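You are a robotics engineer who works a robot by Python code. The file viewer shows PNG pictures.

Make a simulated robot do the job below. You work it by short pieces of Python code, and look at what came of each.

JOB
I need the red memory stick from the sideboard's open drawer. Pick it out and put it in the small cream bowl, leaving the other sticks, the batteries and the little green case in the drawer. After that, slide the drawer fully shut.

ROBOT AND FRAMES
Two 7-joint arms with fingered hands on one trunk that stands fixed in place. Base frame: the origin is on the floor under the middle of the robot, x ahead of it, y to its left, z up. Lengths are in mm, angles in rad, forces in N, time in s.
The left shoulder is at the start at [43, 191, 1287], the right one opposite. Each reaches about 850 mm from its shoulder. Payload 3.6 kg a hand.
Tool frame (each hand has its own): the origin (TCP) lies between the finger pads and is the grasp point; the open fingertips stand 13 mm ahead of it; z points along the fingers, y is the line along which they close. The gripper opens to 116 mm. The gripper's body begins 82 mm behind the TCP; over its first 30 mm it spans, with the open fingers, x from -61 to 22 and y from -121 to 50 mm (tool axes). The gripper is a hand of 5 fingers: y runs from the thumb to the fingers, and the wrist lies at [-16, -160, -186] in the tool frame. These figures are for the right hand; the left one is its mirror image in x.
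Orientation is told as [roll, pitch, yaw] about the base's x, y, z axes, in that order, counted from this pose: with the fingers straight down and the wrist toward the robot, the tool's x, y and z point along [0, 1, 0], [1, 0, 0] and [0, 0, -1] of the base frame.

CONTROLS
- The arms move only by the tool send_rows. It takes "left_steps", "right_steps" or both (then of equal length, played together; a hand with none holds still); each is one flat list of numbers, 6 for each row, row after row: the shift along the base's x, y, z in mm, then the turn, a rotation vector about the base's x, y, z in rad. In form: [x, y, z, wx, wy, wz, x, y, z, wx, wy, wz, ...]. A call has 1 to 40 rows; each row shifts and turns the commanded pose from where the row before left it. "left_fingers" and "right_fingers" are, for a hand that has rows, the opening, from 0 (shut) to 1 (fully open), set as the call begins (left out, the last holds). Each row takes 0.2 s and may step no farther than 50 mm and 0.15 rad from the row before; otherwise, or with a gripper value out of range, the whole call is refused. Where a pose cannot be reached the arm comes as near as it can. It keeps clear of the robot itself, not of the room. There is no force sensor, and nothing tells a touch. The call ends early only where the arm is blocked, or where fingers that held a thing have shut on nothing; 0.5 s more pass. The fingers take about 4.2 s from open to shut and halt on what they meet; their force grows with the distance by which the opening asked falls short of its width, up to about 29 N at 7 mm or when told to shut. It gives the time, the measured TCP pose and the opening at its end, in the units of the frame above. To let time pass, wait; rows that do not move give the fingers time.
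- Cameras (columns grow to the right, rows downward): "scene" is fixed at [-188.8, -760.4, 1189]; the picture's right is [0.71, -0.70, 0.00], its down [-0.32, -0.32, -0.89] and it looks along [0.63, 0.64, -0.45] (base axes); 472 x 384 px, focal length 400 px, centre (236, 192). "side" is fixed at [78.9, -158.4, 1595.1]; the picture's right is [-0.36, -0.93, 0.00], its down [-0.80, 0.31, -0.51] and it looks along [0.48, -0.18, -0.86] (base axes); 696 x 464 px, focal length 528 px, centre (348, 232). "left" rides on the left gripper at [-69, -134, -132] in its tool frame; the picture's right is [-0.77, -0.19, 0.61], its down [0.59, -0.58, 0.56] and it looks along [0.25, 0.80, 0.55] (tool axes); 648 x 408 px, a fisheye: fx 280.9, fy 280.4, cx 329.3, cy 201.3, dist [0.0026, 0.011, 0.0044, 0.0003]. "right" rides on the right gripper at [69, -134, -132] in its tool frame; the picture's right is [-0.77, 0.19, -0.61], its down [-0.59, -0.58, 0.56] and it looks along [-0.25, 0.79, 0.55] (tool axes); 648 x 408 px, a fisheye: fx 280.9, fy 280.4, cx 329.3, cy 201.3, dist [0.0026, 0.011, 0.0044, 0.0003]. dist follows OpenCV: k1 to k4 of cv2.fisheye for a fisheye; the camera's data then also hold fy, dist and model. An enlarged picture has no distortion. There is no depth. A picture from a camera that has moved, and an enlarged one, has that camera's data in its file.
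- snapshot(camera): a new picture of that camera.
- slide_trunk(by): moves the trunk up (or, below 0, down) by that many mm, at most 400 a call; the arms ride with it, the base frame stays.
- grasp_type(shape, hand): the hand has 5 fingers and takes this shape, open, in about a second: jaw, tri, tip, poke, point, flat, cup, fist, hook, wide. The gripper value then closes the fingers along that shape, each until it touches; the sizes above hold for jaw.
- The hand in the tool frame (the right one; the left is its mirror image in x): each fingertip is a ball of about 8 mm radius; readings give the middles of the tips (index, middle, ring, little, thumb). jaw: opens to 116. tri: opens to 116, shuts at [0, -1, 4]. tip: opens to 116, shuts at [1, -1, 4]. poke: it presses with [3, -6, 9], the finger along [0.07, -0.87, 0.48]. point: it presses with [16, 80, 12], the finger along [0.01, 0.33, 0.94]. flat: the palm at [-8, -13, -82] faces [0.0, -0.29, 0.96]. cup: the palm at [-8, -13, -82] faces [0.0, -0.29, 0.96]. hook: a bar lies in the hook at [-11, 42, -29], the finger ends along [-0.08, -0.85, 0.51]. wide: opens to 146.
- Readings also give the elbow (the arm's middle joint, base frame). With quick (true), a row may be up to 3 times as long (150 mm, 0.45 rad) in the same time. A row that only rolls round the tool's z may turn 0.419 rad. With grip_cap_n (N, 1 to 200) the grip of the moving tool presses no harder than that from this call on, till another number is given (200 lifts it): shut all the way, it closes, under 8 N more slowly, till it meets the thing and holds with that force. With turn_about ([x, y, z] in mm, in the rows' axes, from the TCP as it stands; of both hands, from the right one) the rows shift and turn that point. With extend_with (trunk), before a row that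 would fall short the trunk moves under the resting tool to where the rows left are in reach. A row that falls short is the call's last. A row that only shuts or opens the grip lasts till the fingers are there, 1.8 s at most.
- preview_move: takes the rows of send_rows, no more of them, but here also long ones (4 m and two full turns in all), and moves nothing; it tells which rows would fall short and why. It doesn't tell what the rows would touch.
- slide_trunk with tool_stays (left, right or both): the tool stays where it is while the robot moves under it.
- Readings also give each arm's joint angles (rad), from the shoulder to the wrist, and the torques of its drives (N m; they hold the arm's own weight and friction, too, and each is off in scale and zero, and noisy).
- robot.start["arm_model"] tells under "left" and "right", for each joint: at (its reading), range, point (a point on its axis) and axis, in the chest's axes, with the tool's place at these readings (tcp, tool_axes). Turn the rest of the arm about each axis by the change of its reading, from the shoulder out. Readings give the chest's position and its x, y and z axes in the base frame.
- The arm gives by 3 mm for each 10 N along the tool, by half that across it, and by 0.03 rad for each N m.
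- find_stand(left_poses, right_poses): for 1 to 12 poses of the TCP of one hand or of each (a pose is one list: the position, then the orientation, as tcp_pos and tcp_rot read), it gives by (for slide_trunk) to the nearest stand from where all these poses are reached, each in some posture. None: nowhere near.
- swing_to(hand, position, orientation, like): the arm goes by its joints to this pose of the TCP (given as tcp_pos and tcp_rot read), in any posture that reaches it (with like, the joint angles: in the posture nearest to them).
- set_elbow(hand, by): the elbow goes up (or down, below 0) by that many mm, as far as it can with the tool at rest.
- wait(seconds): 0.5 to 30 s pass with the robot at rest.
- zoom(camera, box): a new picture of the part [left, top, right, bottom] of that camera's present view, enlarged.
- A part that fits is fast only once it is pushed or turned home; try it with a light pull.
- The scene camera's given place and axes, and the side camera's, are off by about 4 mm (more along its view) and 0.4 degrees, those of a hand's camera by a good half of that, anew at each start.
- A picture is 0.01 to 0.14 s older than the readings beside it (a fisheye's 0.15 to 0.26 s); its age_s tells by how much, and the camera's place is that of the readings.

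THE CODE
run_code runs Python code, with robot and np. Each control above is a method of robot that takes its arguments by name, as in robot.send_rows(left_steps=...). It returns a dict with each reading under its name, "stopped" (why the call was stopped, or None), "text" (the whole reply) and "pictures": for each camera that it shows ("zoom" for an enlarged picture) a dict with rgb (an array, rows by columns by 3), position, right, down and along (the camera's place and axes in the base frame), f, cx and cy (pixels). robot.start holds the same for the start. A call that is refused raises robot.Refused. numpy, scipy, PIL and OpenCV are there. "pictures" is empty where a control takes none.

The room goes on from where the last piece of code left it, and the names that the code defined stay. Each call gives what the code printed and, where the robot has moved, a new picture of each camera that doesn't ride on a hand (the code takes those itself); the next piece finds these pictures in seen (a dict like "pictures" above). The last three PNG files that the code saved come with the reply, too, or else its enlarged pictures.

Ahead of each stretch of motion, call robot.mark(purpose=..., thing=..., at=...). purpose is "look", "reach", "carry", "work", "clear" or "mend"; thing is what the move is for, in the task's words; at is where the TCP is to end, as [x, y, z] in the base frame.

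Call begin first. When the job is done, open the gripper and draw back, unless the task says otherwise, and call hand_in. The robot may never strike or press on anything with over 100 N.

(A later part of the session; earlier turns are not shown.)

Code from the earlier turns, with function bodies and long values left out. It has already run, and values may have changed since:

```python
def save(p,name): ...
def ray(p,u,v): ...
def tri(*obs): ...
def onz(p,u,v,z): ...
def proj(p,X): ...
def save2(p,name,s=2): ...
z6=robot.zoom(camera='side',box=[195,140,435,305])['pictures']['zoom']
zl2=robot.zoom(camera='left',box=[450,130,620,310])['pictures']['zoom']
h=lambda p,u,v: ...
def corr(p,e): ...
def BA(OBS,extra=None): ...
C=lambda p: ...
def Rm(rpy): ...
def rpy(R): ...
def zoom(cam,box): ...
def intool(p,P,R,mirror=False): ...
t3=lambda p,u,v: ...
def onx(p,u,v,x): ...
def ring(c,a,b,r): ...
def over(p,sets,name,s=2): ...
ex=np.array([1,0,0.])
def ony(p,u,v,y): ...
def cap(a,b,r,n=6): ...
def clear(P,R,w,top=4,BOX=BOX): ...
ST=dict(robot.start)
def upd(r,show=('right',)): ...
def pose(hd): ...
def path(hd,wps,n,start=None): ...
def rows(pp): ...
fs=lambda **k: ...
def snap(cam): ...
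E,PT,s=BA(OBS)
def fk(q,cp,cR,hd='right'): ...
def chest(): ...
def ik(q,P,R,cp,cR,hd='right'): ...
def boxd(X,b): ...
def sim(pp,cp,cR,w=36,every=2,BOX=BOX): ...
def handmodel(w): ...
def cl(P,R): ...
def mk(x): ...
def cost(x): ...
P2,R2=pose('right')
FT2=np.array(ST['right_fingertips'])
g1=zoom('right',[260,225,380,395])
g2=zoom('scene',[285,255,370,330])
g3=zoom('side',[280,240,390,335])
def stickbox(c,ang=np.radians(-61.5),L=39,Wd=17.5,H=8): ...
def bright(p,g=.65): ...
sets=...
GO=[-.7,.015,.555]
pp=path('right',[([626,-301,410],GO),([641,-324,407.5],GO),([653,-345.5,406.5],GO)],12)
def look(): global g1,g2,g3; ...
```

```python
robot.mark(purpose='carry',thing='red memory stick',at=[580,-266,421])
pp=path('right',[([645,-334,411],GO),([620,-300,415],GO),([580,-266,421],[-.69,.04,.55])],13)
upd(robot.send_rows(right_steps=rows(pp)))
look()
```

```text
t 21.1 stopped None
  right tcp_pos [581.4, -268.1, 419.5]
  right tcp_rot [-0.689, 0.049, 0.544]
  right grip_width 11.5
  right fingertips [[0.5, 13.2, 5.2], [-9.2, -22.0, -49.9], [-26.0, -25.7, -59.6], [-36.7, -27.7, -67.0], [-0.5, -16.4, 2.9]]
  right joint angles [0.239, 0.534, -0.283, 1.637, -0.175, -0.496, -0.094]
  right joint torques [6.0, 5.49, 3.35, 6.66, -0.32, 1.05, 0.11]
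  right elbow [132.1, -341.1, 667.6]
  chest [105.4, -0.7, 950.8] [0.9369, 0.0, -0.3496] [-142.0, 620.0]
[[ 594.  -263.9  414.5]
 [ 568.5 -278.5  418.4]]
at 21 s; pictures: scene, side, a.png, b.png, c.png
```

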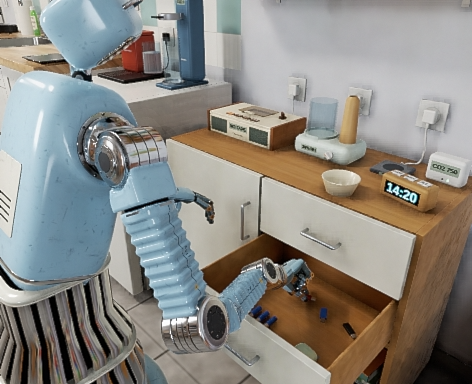

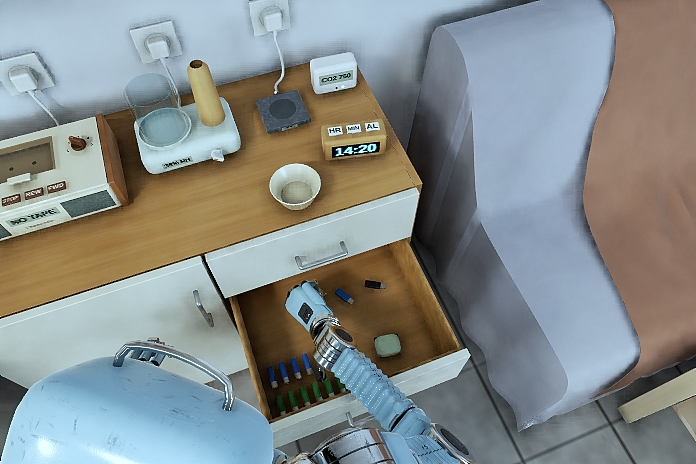

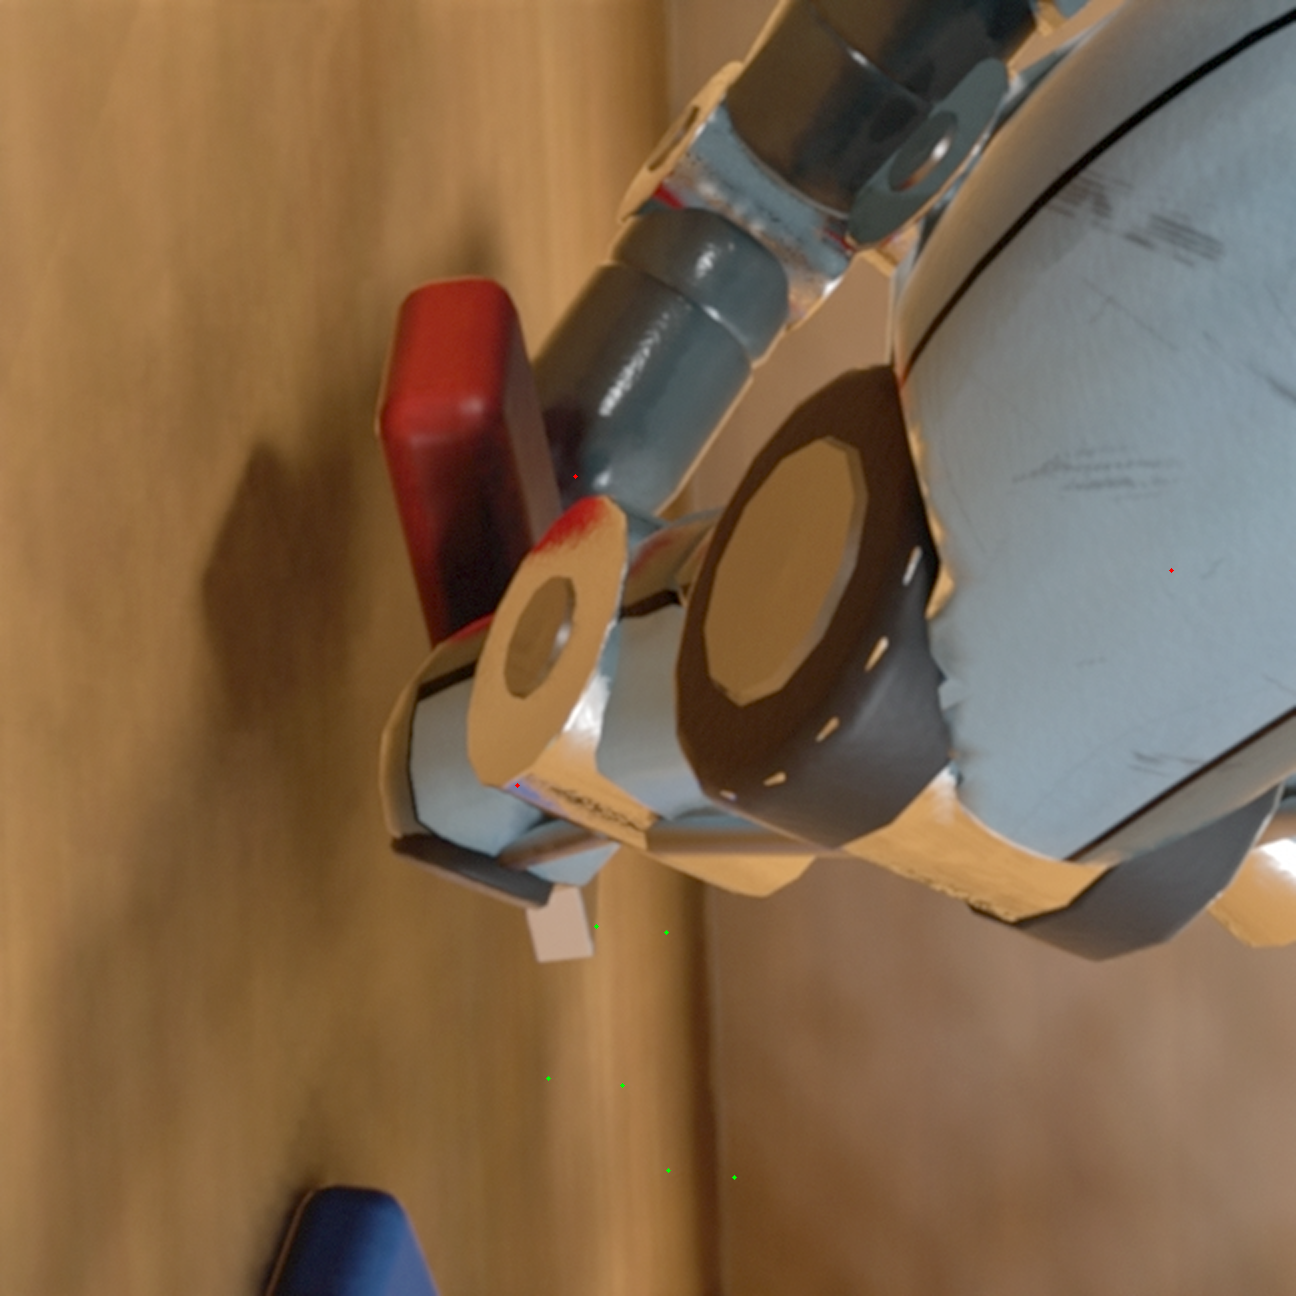

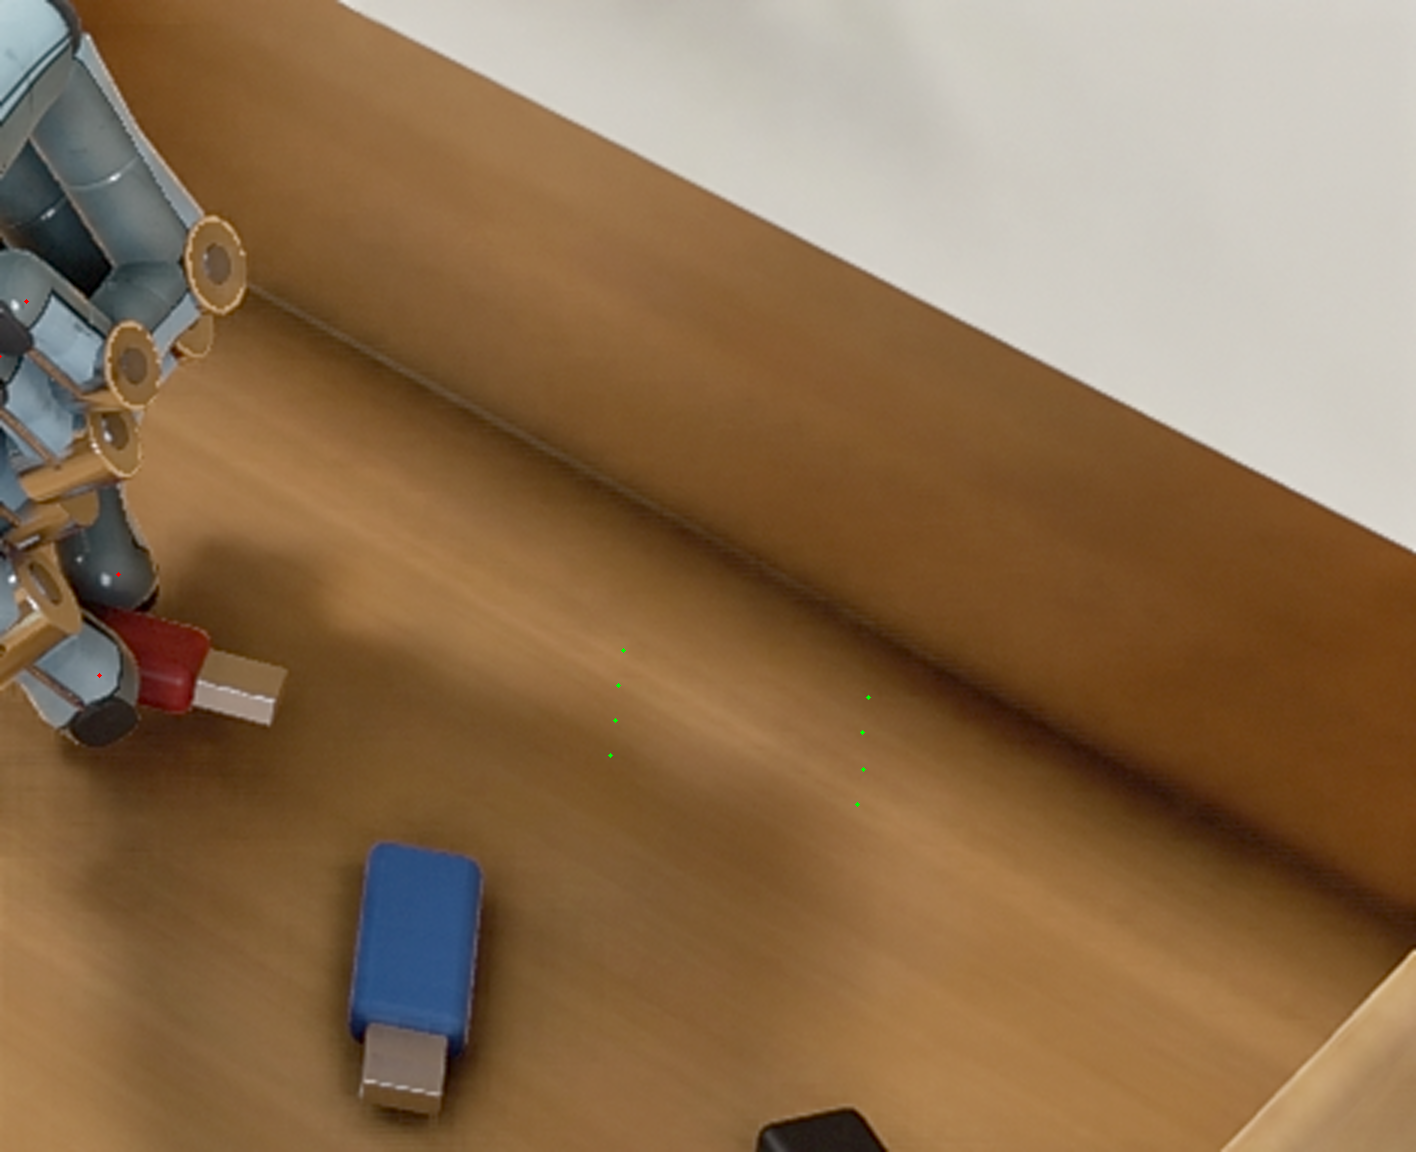

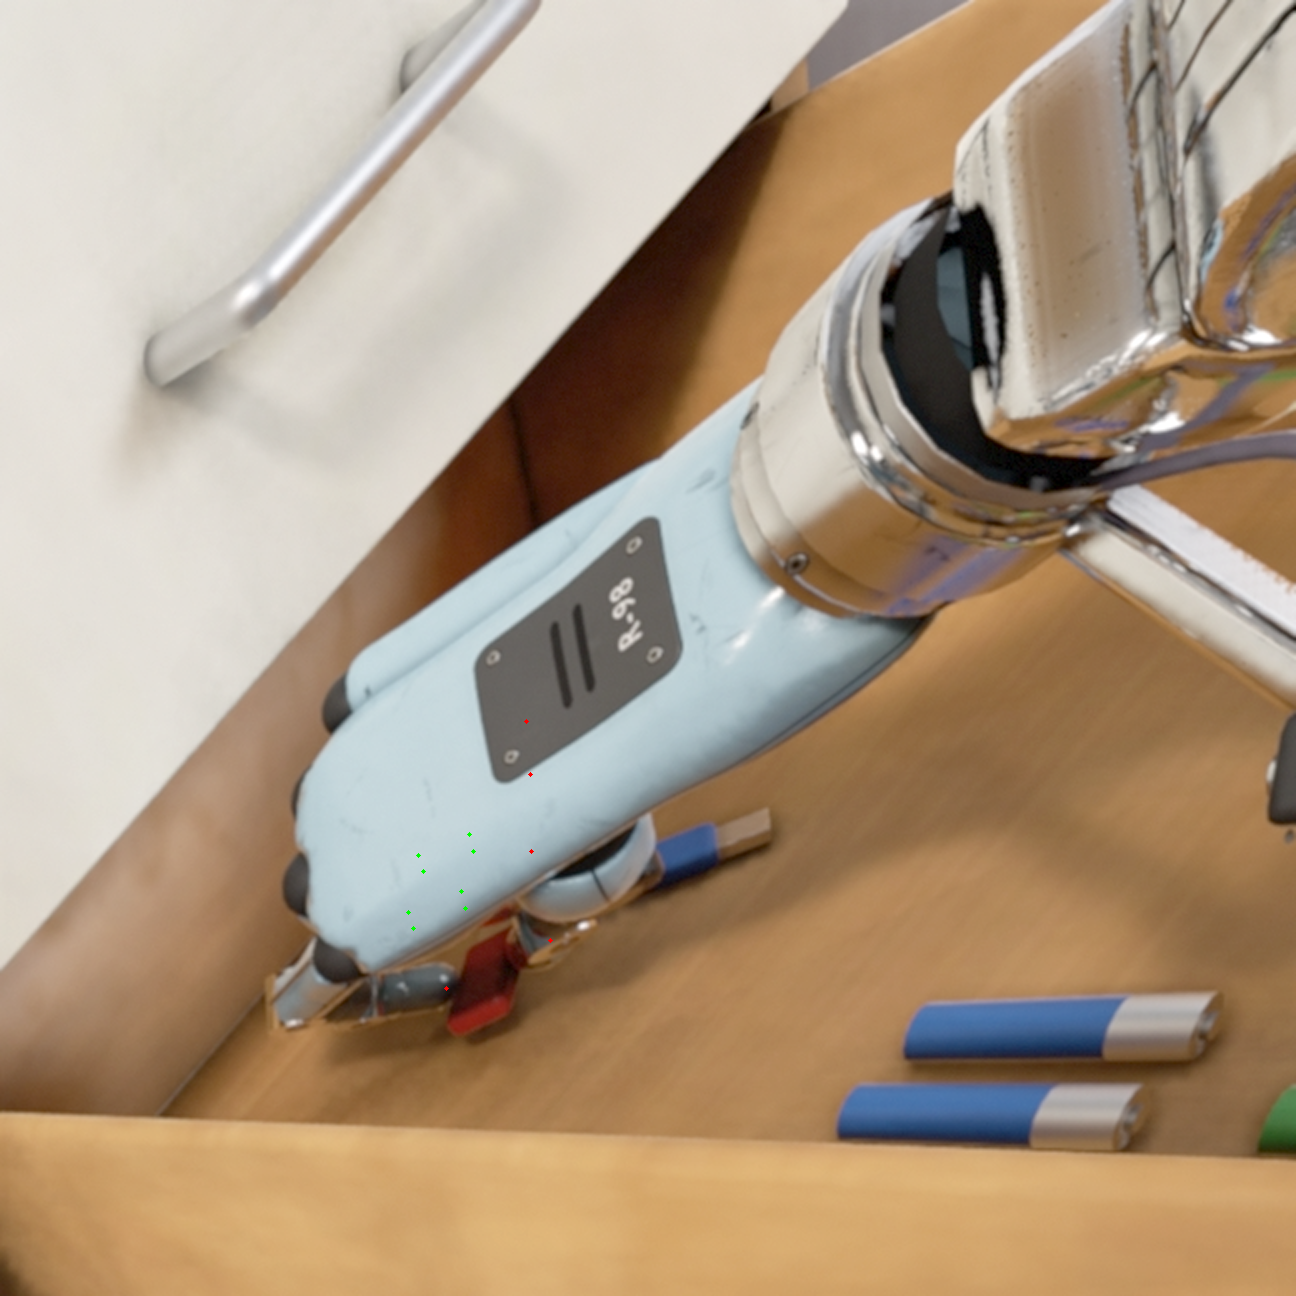

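```python
P3,R3=pose('right')
k2=zoom('scene',[272,255,332,310]);k1=intool(g1,P3,R3);k2t=intool(k2,P3,R3)
zb=PT['bowlrim'][2]
print('rim',[onz(C(z6),u/2,v/2,zb) for u,v in [(440,255),(730,245),(590,132),(585,366)]])
print('inner bottom',tri(h(C(z6),592,303),h(C(zl2),236,408)),[onz(C(z6),u/2,v/2,724) for u,v in [(502,310),(682,298),(592,231)]])
BO=[-.48,-.03,.5]
wpc=[([563,-258,432],[-.68,.06,.55]),([532,-245,500],[-.6,.08,.55]),([504,-280,600],[-.52,.08,.55]),([528,-305,700],[-.48,.06,.55]),([590,-292,782],[-.48,.02,.52]),([670,-274,785],BO)]
pp=path('right',wpc,32)
sim(pp,*chest(),w=15)
print(robot.preview_move(right_steps=rows(pp))['text'])
save2(bright(k2),'a.png',3)
```

```text
rim [array([ 692.5, -230.9,  759.2]), array([ 661.1, -326.2,  759.2]), array([ 725.2, -295.9,  759.2]), array([ 631. , -263.7,  759.2])]
inner bottom (array([ 674.8, -278. ,  729.7]), [0.2, 0.2]) [array([ 687.4, -247.8,  724. ]), array([ 669.7, -309.5,  724. ]), array([ 709.1, -288.5,  724. ])]
[ 581. -268.  420.] [ 0.24  0.53 -0.28  1.63 -0.18 -0.49 -0.09] elb [ 132. -339.  666.] fore 21 [(16.0, 'back', 'upper'), (17.1, 'others', 'upper')]
[ 572. -263.  425.] [ 0.22  0.54 -0.29  1.68 -0.18 -0.52 -0.1 ] elb [ 124. -341.  667.] fore 23 [(20.0, 'back', 'upper'), (20.7, 'others', 'upper')]
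[ 560. -257.  436.] [ 0.18  0.55 -0.29  1.76 -0.16 -0.58 -0.1 ] elb [ 115. -346.  670.] fore 31 [(23.5, 'back', 'upper'), (26.0, 'cam', 'front2')]
[ 548. -251.  456.] [ 0.16  0.59 -0.29  1.87 -0.11 -0.67 -0.11] elb [ 108. -356.  676.] fore 51 [(16.2, 'cam', 'front2'), (23.8, 'cam', 'front')]
[ 537. -246.  486.] [ 0.14  0.64 -0.28  2.01 -0.03 -0.77 -0.11] elb [ 104. -371.  686.] fore 81 [(25.2, 'back', 'uhandle'), (26.0, 'cam', 'front')]
[ 525. -248.  519.] [ 0.11  0.71 -0.25  2.14  0.06 -0.87 -0.1 ] elb [ 101. -389.  700.] fore 114 [(21.9, 'others', 'uhandle'), (22.5, 'back', 'uhandle')]
[ 512. -262.  556.] [ 0.07  0.81 -0.16  2.26  0.19 -0.94 -0.08] elb [  95. -414.  724.] fore 151 [(28.1, 'others', 'uhandle'), (32.1, 'back', 'uhandle')]
[ 504. -279.  595.] [ 0.03  0.92 -0.05  2.35  0.35 -0.98 -0.06] elb [  93. -440.  753.] fore 189 [(27.7, 'index', 'uhandle'), (38.5, 'others', 'uhandle')]
[ 509. -292.  638.] [ 0.03  1.02  0.08  2.39  0.52 -1.01 -0.03] elb [ 102. -461.  782.] fore 227 [(32.0, 'index', 'uhandle'), (53.4, 'index', 'upper')]
[ 521. -303.  681.] [ 0.06  1.13  0.2   2.39  0.7  -1.05 -0.02] elb [ 119. -476.  810.] fore 260 [(40.9, 'index', 'upper'), (50.5, 'others', 'upper')]
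[ 537. -304.  721.] [ 0.14  1.21  0.25  2.37  0.82 -1.11  0.  ] elb [ 144. -485.  831.] fore 281 [(30.6, 'index', 'upper'), (51.7, 'others', 'upper')]
[ 561. -299.  761.] [ 0.3   1.28  0.23  2.33  0.9  -1.17  0.05] elb [ 178. -489.  852.] fore 290 [(35.7, 'index', 'upper'), (53.9, 'thumb', 'upper')]
[ 587. -293.  781.] [ 0.46  1.31  0.13  2.27  0.91 -1.2   0.08] elb [ 208. -486.  862.] fore 291 [(49.6, 'index', 'upper'), (53.7, 'thumb', 'upper')]
[ 612. -287.  784.] [ 0.58  1.28  0.03  2.21  0.88 -1.19  0.08] elb [ 231. -478.  859.] fore 283 [(50.7, 'thumb', 'upper'), (51.9, 'index', 'upper')]
[ 637. -281.  785.] [ 0.68  1.25 -0.06  2.14  0.85 -1.19  0.07] elb [ 252. -469.  854.] fore 274 [(51.4, 'thumb', 'upper'), (53.2, 'index', 'upper')]
[ 657. -277.  785.] [ 0.75  1.21 -0.12  2.08  0.82 -1.19  0.06] elb [ 268. -461.  849.] fore 267 [(51.6, 'thumb', 'upper'), (53.7, 'index', 'upper')]
[ 670. -274.  785.] [ 0.8   1.18 -0.15  2.04  0.8  -1.18  0.05] elb [ 278. -455.  846.] fore 263 [(51.5, 'thumb', 'upper'), (53.9, 'index', 'upper')]
every row is in reach
right fingertips at the last pose, as now bent (base frame): [[683.0, -268.0, 783.0], [642.0, -270.0, 835.0], [644.0, -282.0, 851.0], [644.0, -289.0, 863.0], [656.0, -282.0, 784.0]]
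at 21 s; pictures: scene, side, a.png
```

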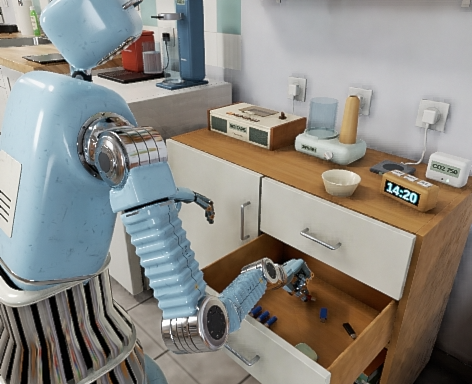

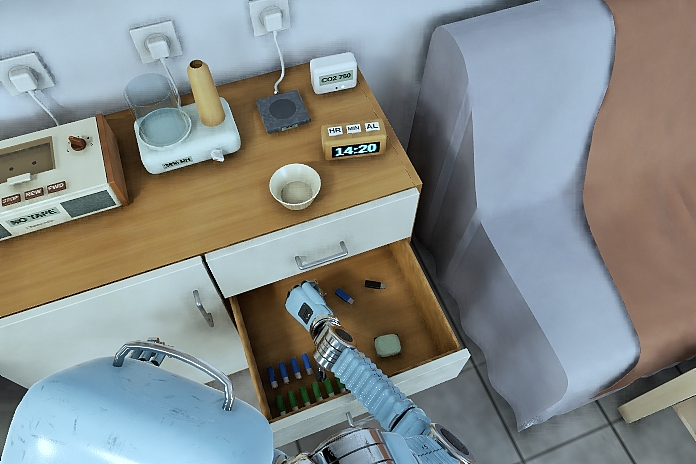

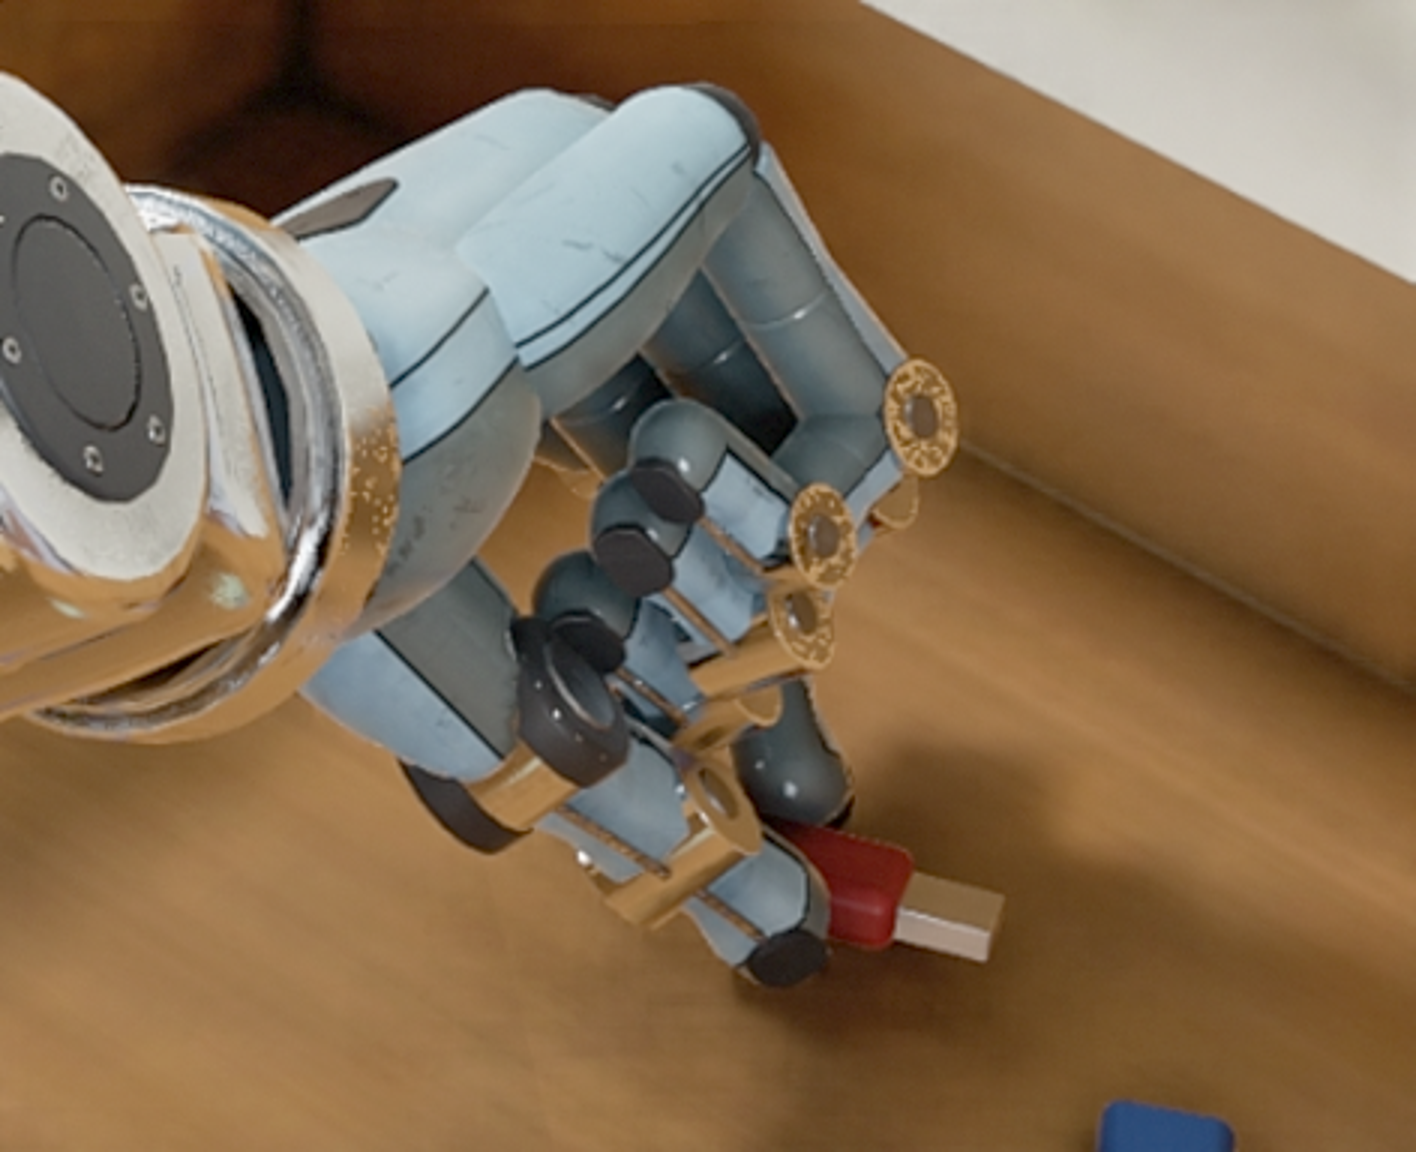

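```python
print('thumb MCP left disc',tri(h(k1,785,555),t3(k2t,445,795)),'IP left disc',tri(h(k1,540,637),t3(k2t,612,880)),'plug corner',tri(h(k1,595,957),t3(k2t,993,932)),tri(h(k1,540,962),t3(k2t,987,961)))
BO=[-.4,.02,.5]
wpc[-1]=([672,-272,780],BO);wpc[-2]=([590,-292,780],[-.44,.03,.52])
robot.mark(purpose='carry',thing='red memory stick',at=[672,-272,780])
upd(robot.send_rows(right_steps=rows(path('right',wpc,30))))
def look2():
    global g1,g2,g3
    P,R=pose('right');FT=np.array(ST['right_fingertips'])@R.T+P;print(FT[[0,4]].round(1))
    g1=zoom('right',[205,160,425,380]);g2=zoom('scene',[300,135,385,205]);g3=zoom('side',[235,135,355,225])
    ey=np.array([0,1.,0])
    sets=[FT,ring(np.array([677,-279,759.2]),ex,ey,50),ring(np.array([677,-279,726]),ex,ey,32)]
    over(C(g1),sets,'a.png');over(C(g2),sets,'b.png',3);over(C(g3),sets,'c.png')
look2()
```

```text
thumb MCP left disc (array([ 16.2, -39.5, -47.8]), [1.8, 1.8]) IP left disc (array([ 12.4, -24.8, -17.5]), [1.5, 1.5]) plug corner (array([-20.3, -10.5,  22.5]), [0.9, 0.9]) (array([-17.4, -11.4,  25.5]), [1.0, 1.0])
t 27.5 stopped None
  right tcp_pos [673.4, -271.2, 781.7]
  right tcp_rot [-0.404, 0.017, 0.504]
  right grip_width 11.5
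  right fingertips [[0.8, 12.9, 4.8], [-9.2, -21.2, -49.8], [-25.1, -26.4, -58.9], [-36.7, -27.7, -67.0], [0.6, -17.3, 4.1]]
  right joint angles [0.86, 1.194, -0.18, 1.965, 0.913, -1.206, 0.026]
  right joint torques [10.84, 9.27, 7.45, 2.02, -0.6, 1.27, 0.05]
  right elbow [288.6, -452.4, 855.3]
  chest [105.6, -0.7, 950.7] [0.9368, 0.0001, -0.3498] [-142.0, 620.0]
[[ 685.2 -266.   776.8]
 [ 658.7 -280.5  778. ]]
at 27 s; pictures: scene, side, a.png, b.png, c.png
```

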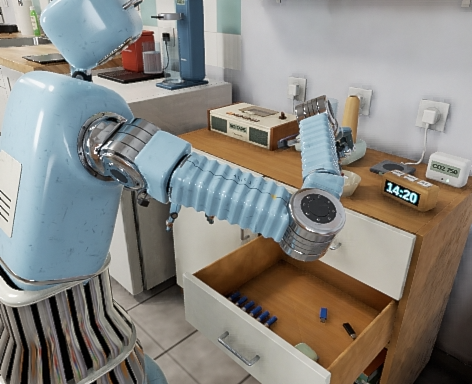

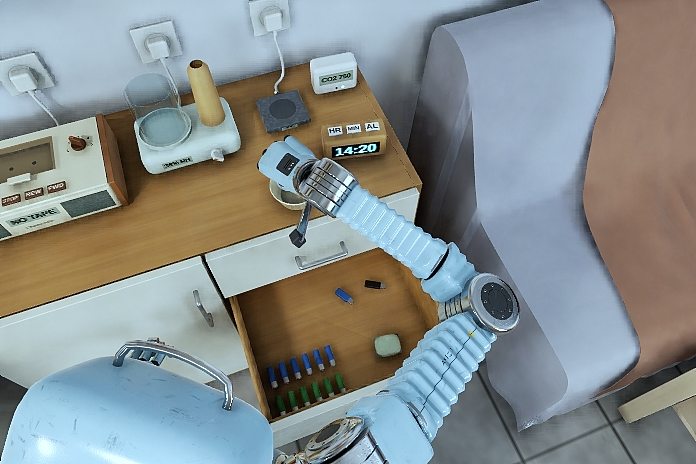

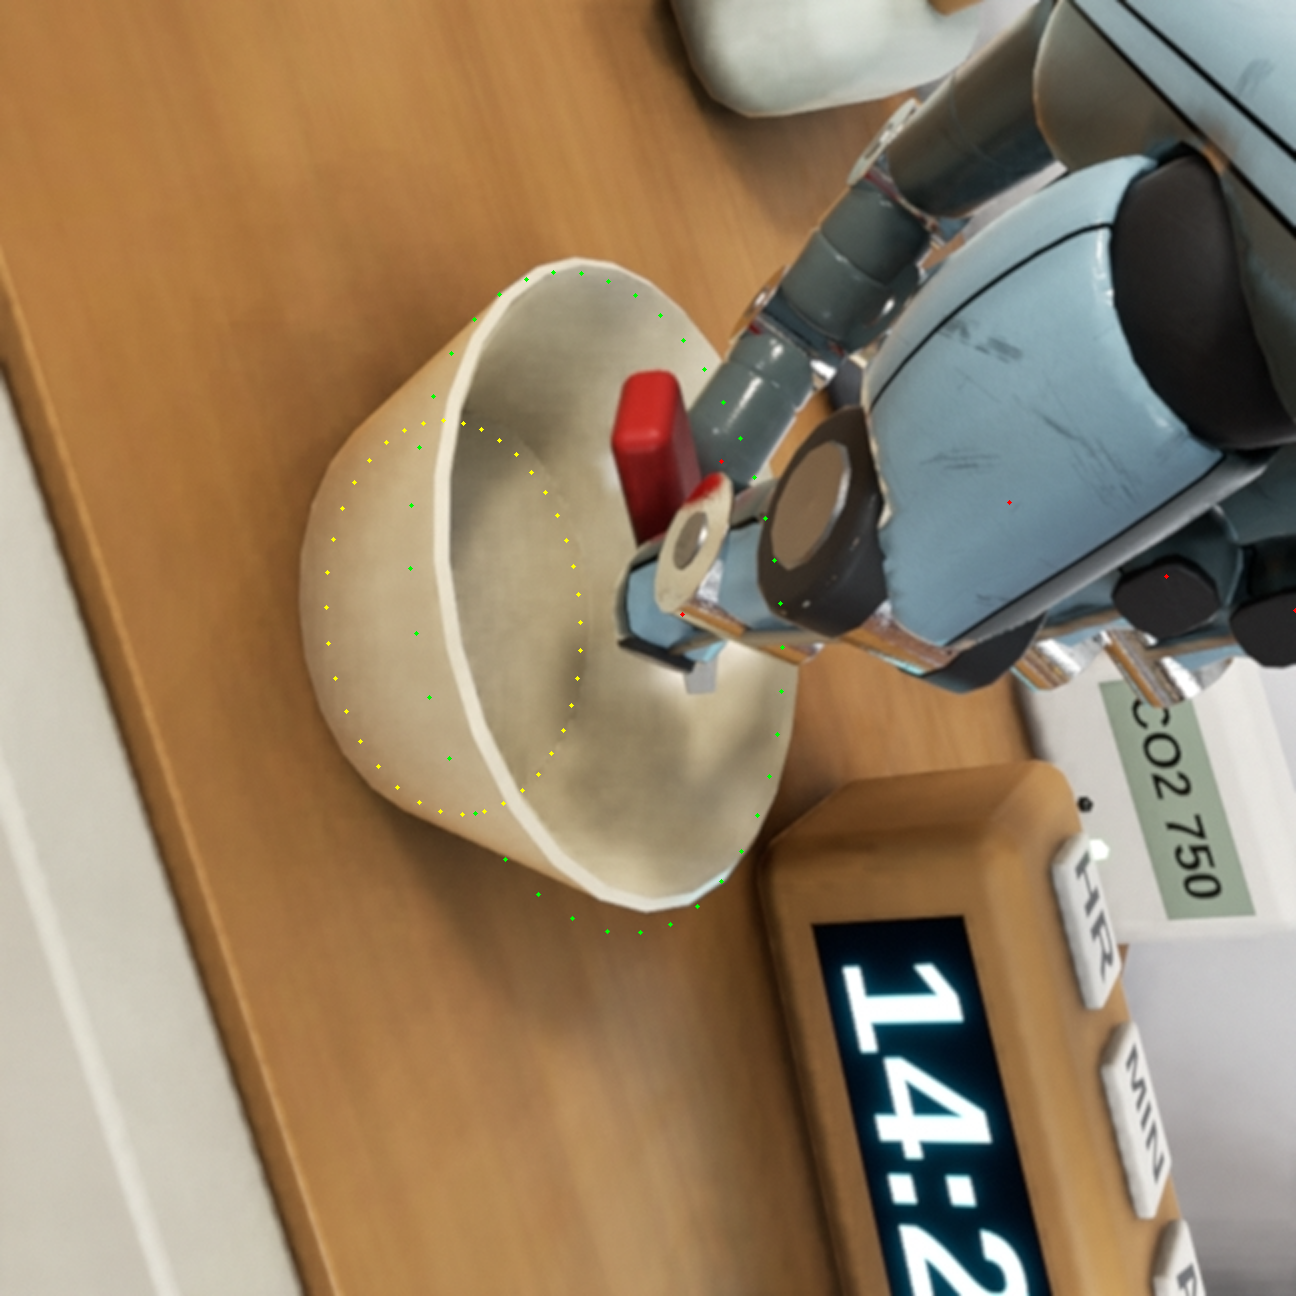

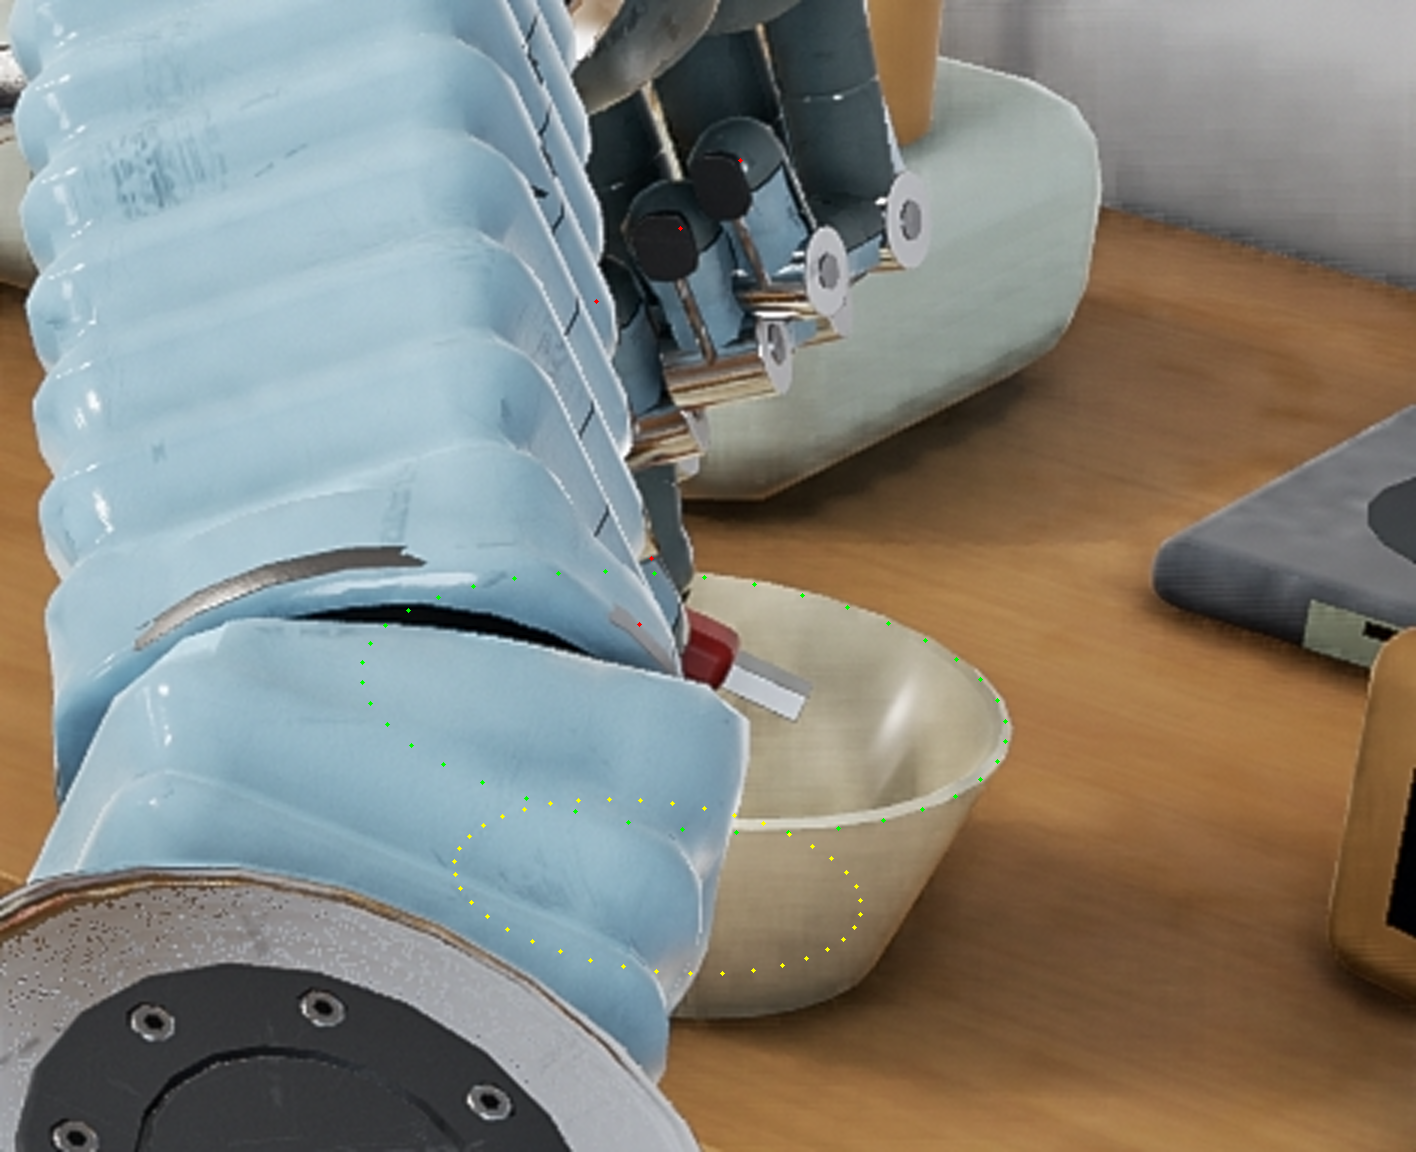

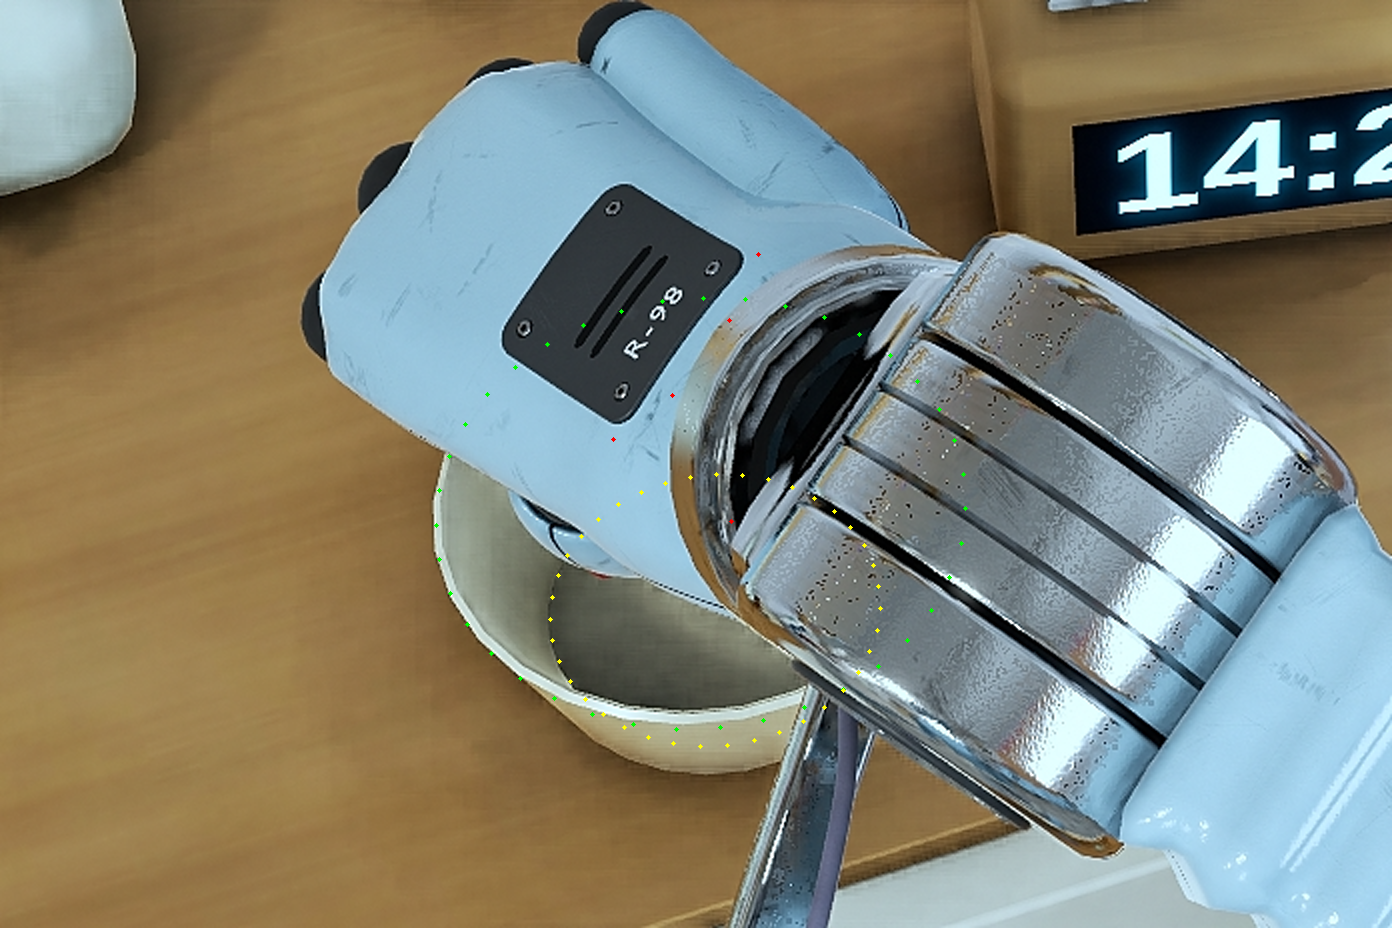

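```python
robot.mark(purpose='carry',thing='red memory stick',at=[677,-274,746])
upd(robot.send_rows(right_steps=rows(path('right',[([677,-274,746],BO)],6))))
robot.mark(purpose='clear',thing='red memory stick',at=[677,-274,746])
upd(robot.send_rows(right_steps=[0]*6*3,right_fingers=0.22))
look2()
```

```text
t 29.0 stopped None
  right tcp_pos [674.8, -273.6, 747.5]
  right tcp_rot [-0.395, 0.018, 0.496]
  right grip_width 11.5
  right fingertips [[0.8, 12.9, 4.8], [-9.2, -21.2, -49.8], [-25.1, -26.4, -58.9], [-36.7, -27.7, -67.0], [0.5, -18.2, 4.3]]
  right joint angles [0.805, 1.157, -0.202, 1.943, 0.853, -1.143, 0.026]
  right joint torques [10.46, 8.98, 6.89, 2.33, -0.58, 1.29, 0.06]
  right elbow [278.8, -450.2, 837.5]
  chest [105.4, -0.8, 950.8] [0.9369, -0.0001, -0.3496] [-142.0, 620.0]
t 30.8 stopped None
  right tcp_pos [675.0, -273.2, 747.3]
  right tcp_rot [-0.395, 0.019, 0.495]
  right grip_width 25.7
  right fingertips [[0.3, 21.0, 4.9], [-9.7, -20.0, -41.5], [-26.6, -27.4, -52.1], [-36.1, -28.9, -60.4], [0.7, -21.8, 3.4]]
  right joint angles [0.805, 1.157, -0.202, 1.943, 0.853, -1.143, 0.026]
  right joint torques [11.47, 9.45, 7.24, 2.47, -0.58, 1.18, 0.07]
  right elbow [278.8, -450.2, 837.5]
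  chest [105.5, -0.7, 950.7] [0.9368, 0.0002, -0.3497] [-142.0, 620.0]
[[ 694.2 -264.7  742.3]
 [ 656.1 -284.2  744.3]]
at 31 s; pictures: scene, side, a.png, b.png, c.png
```

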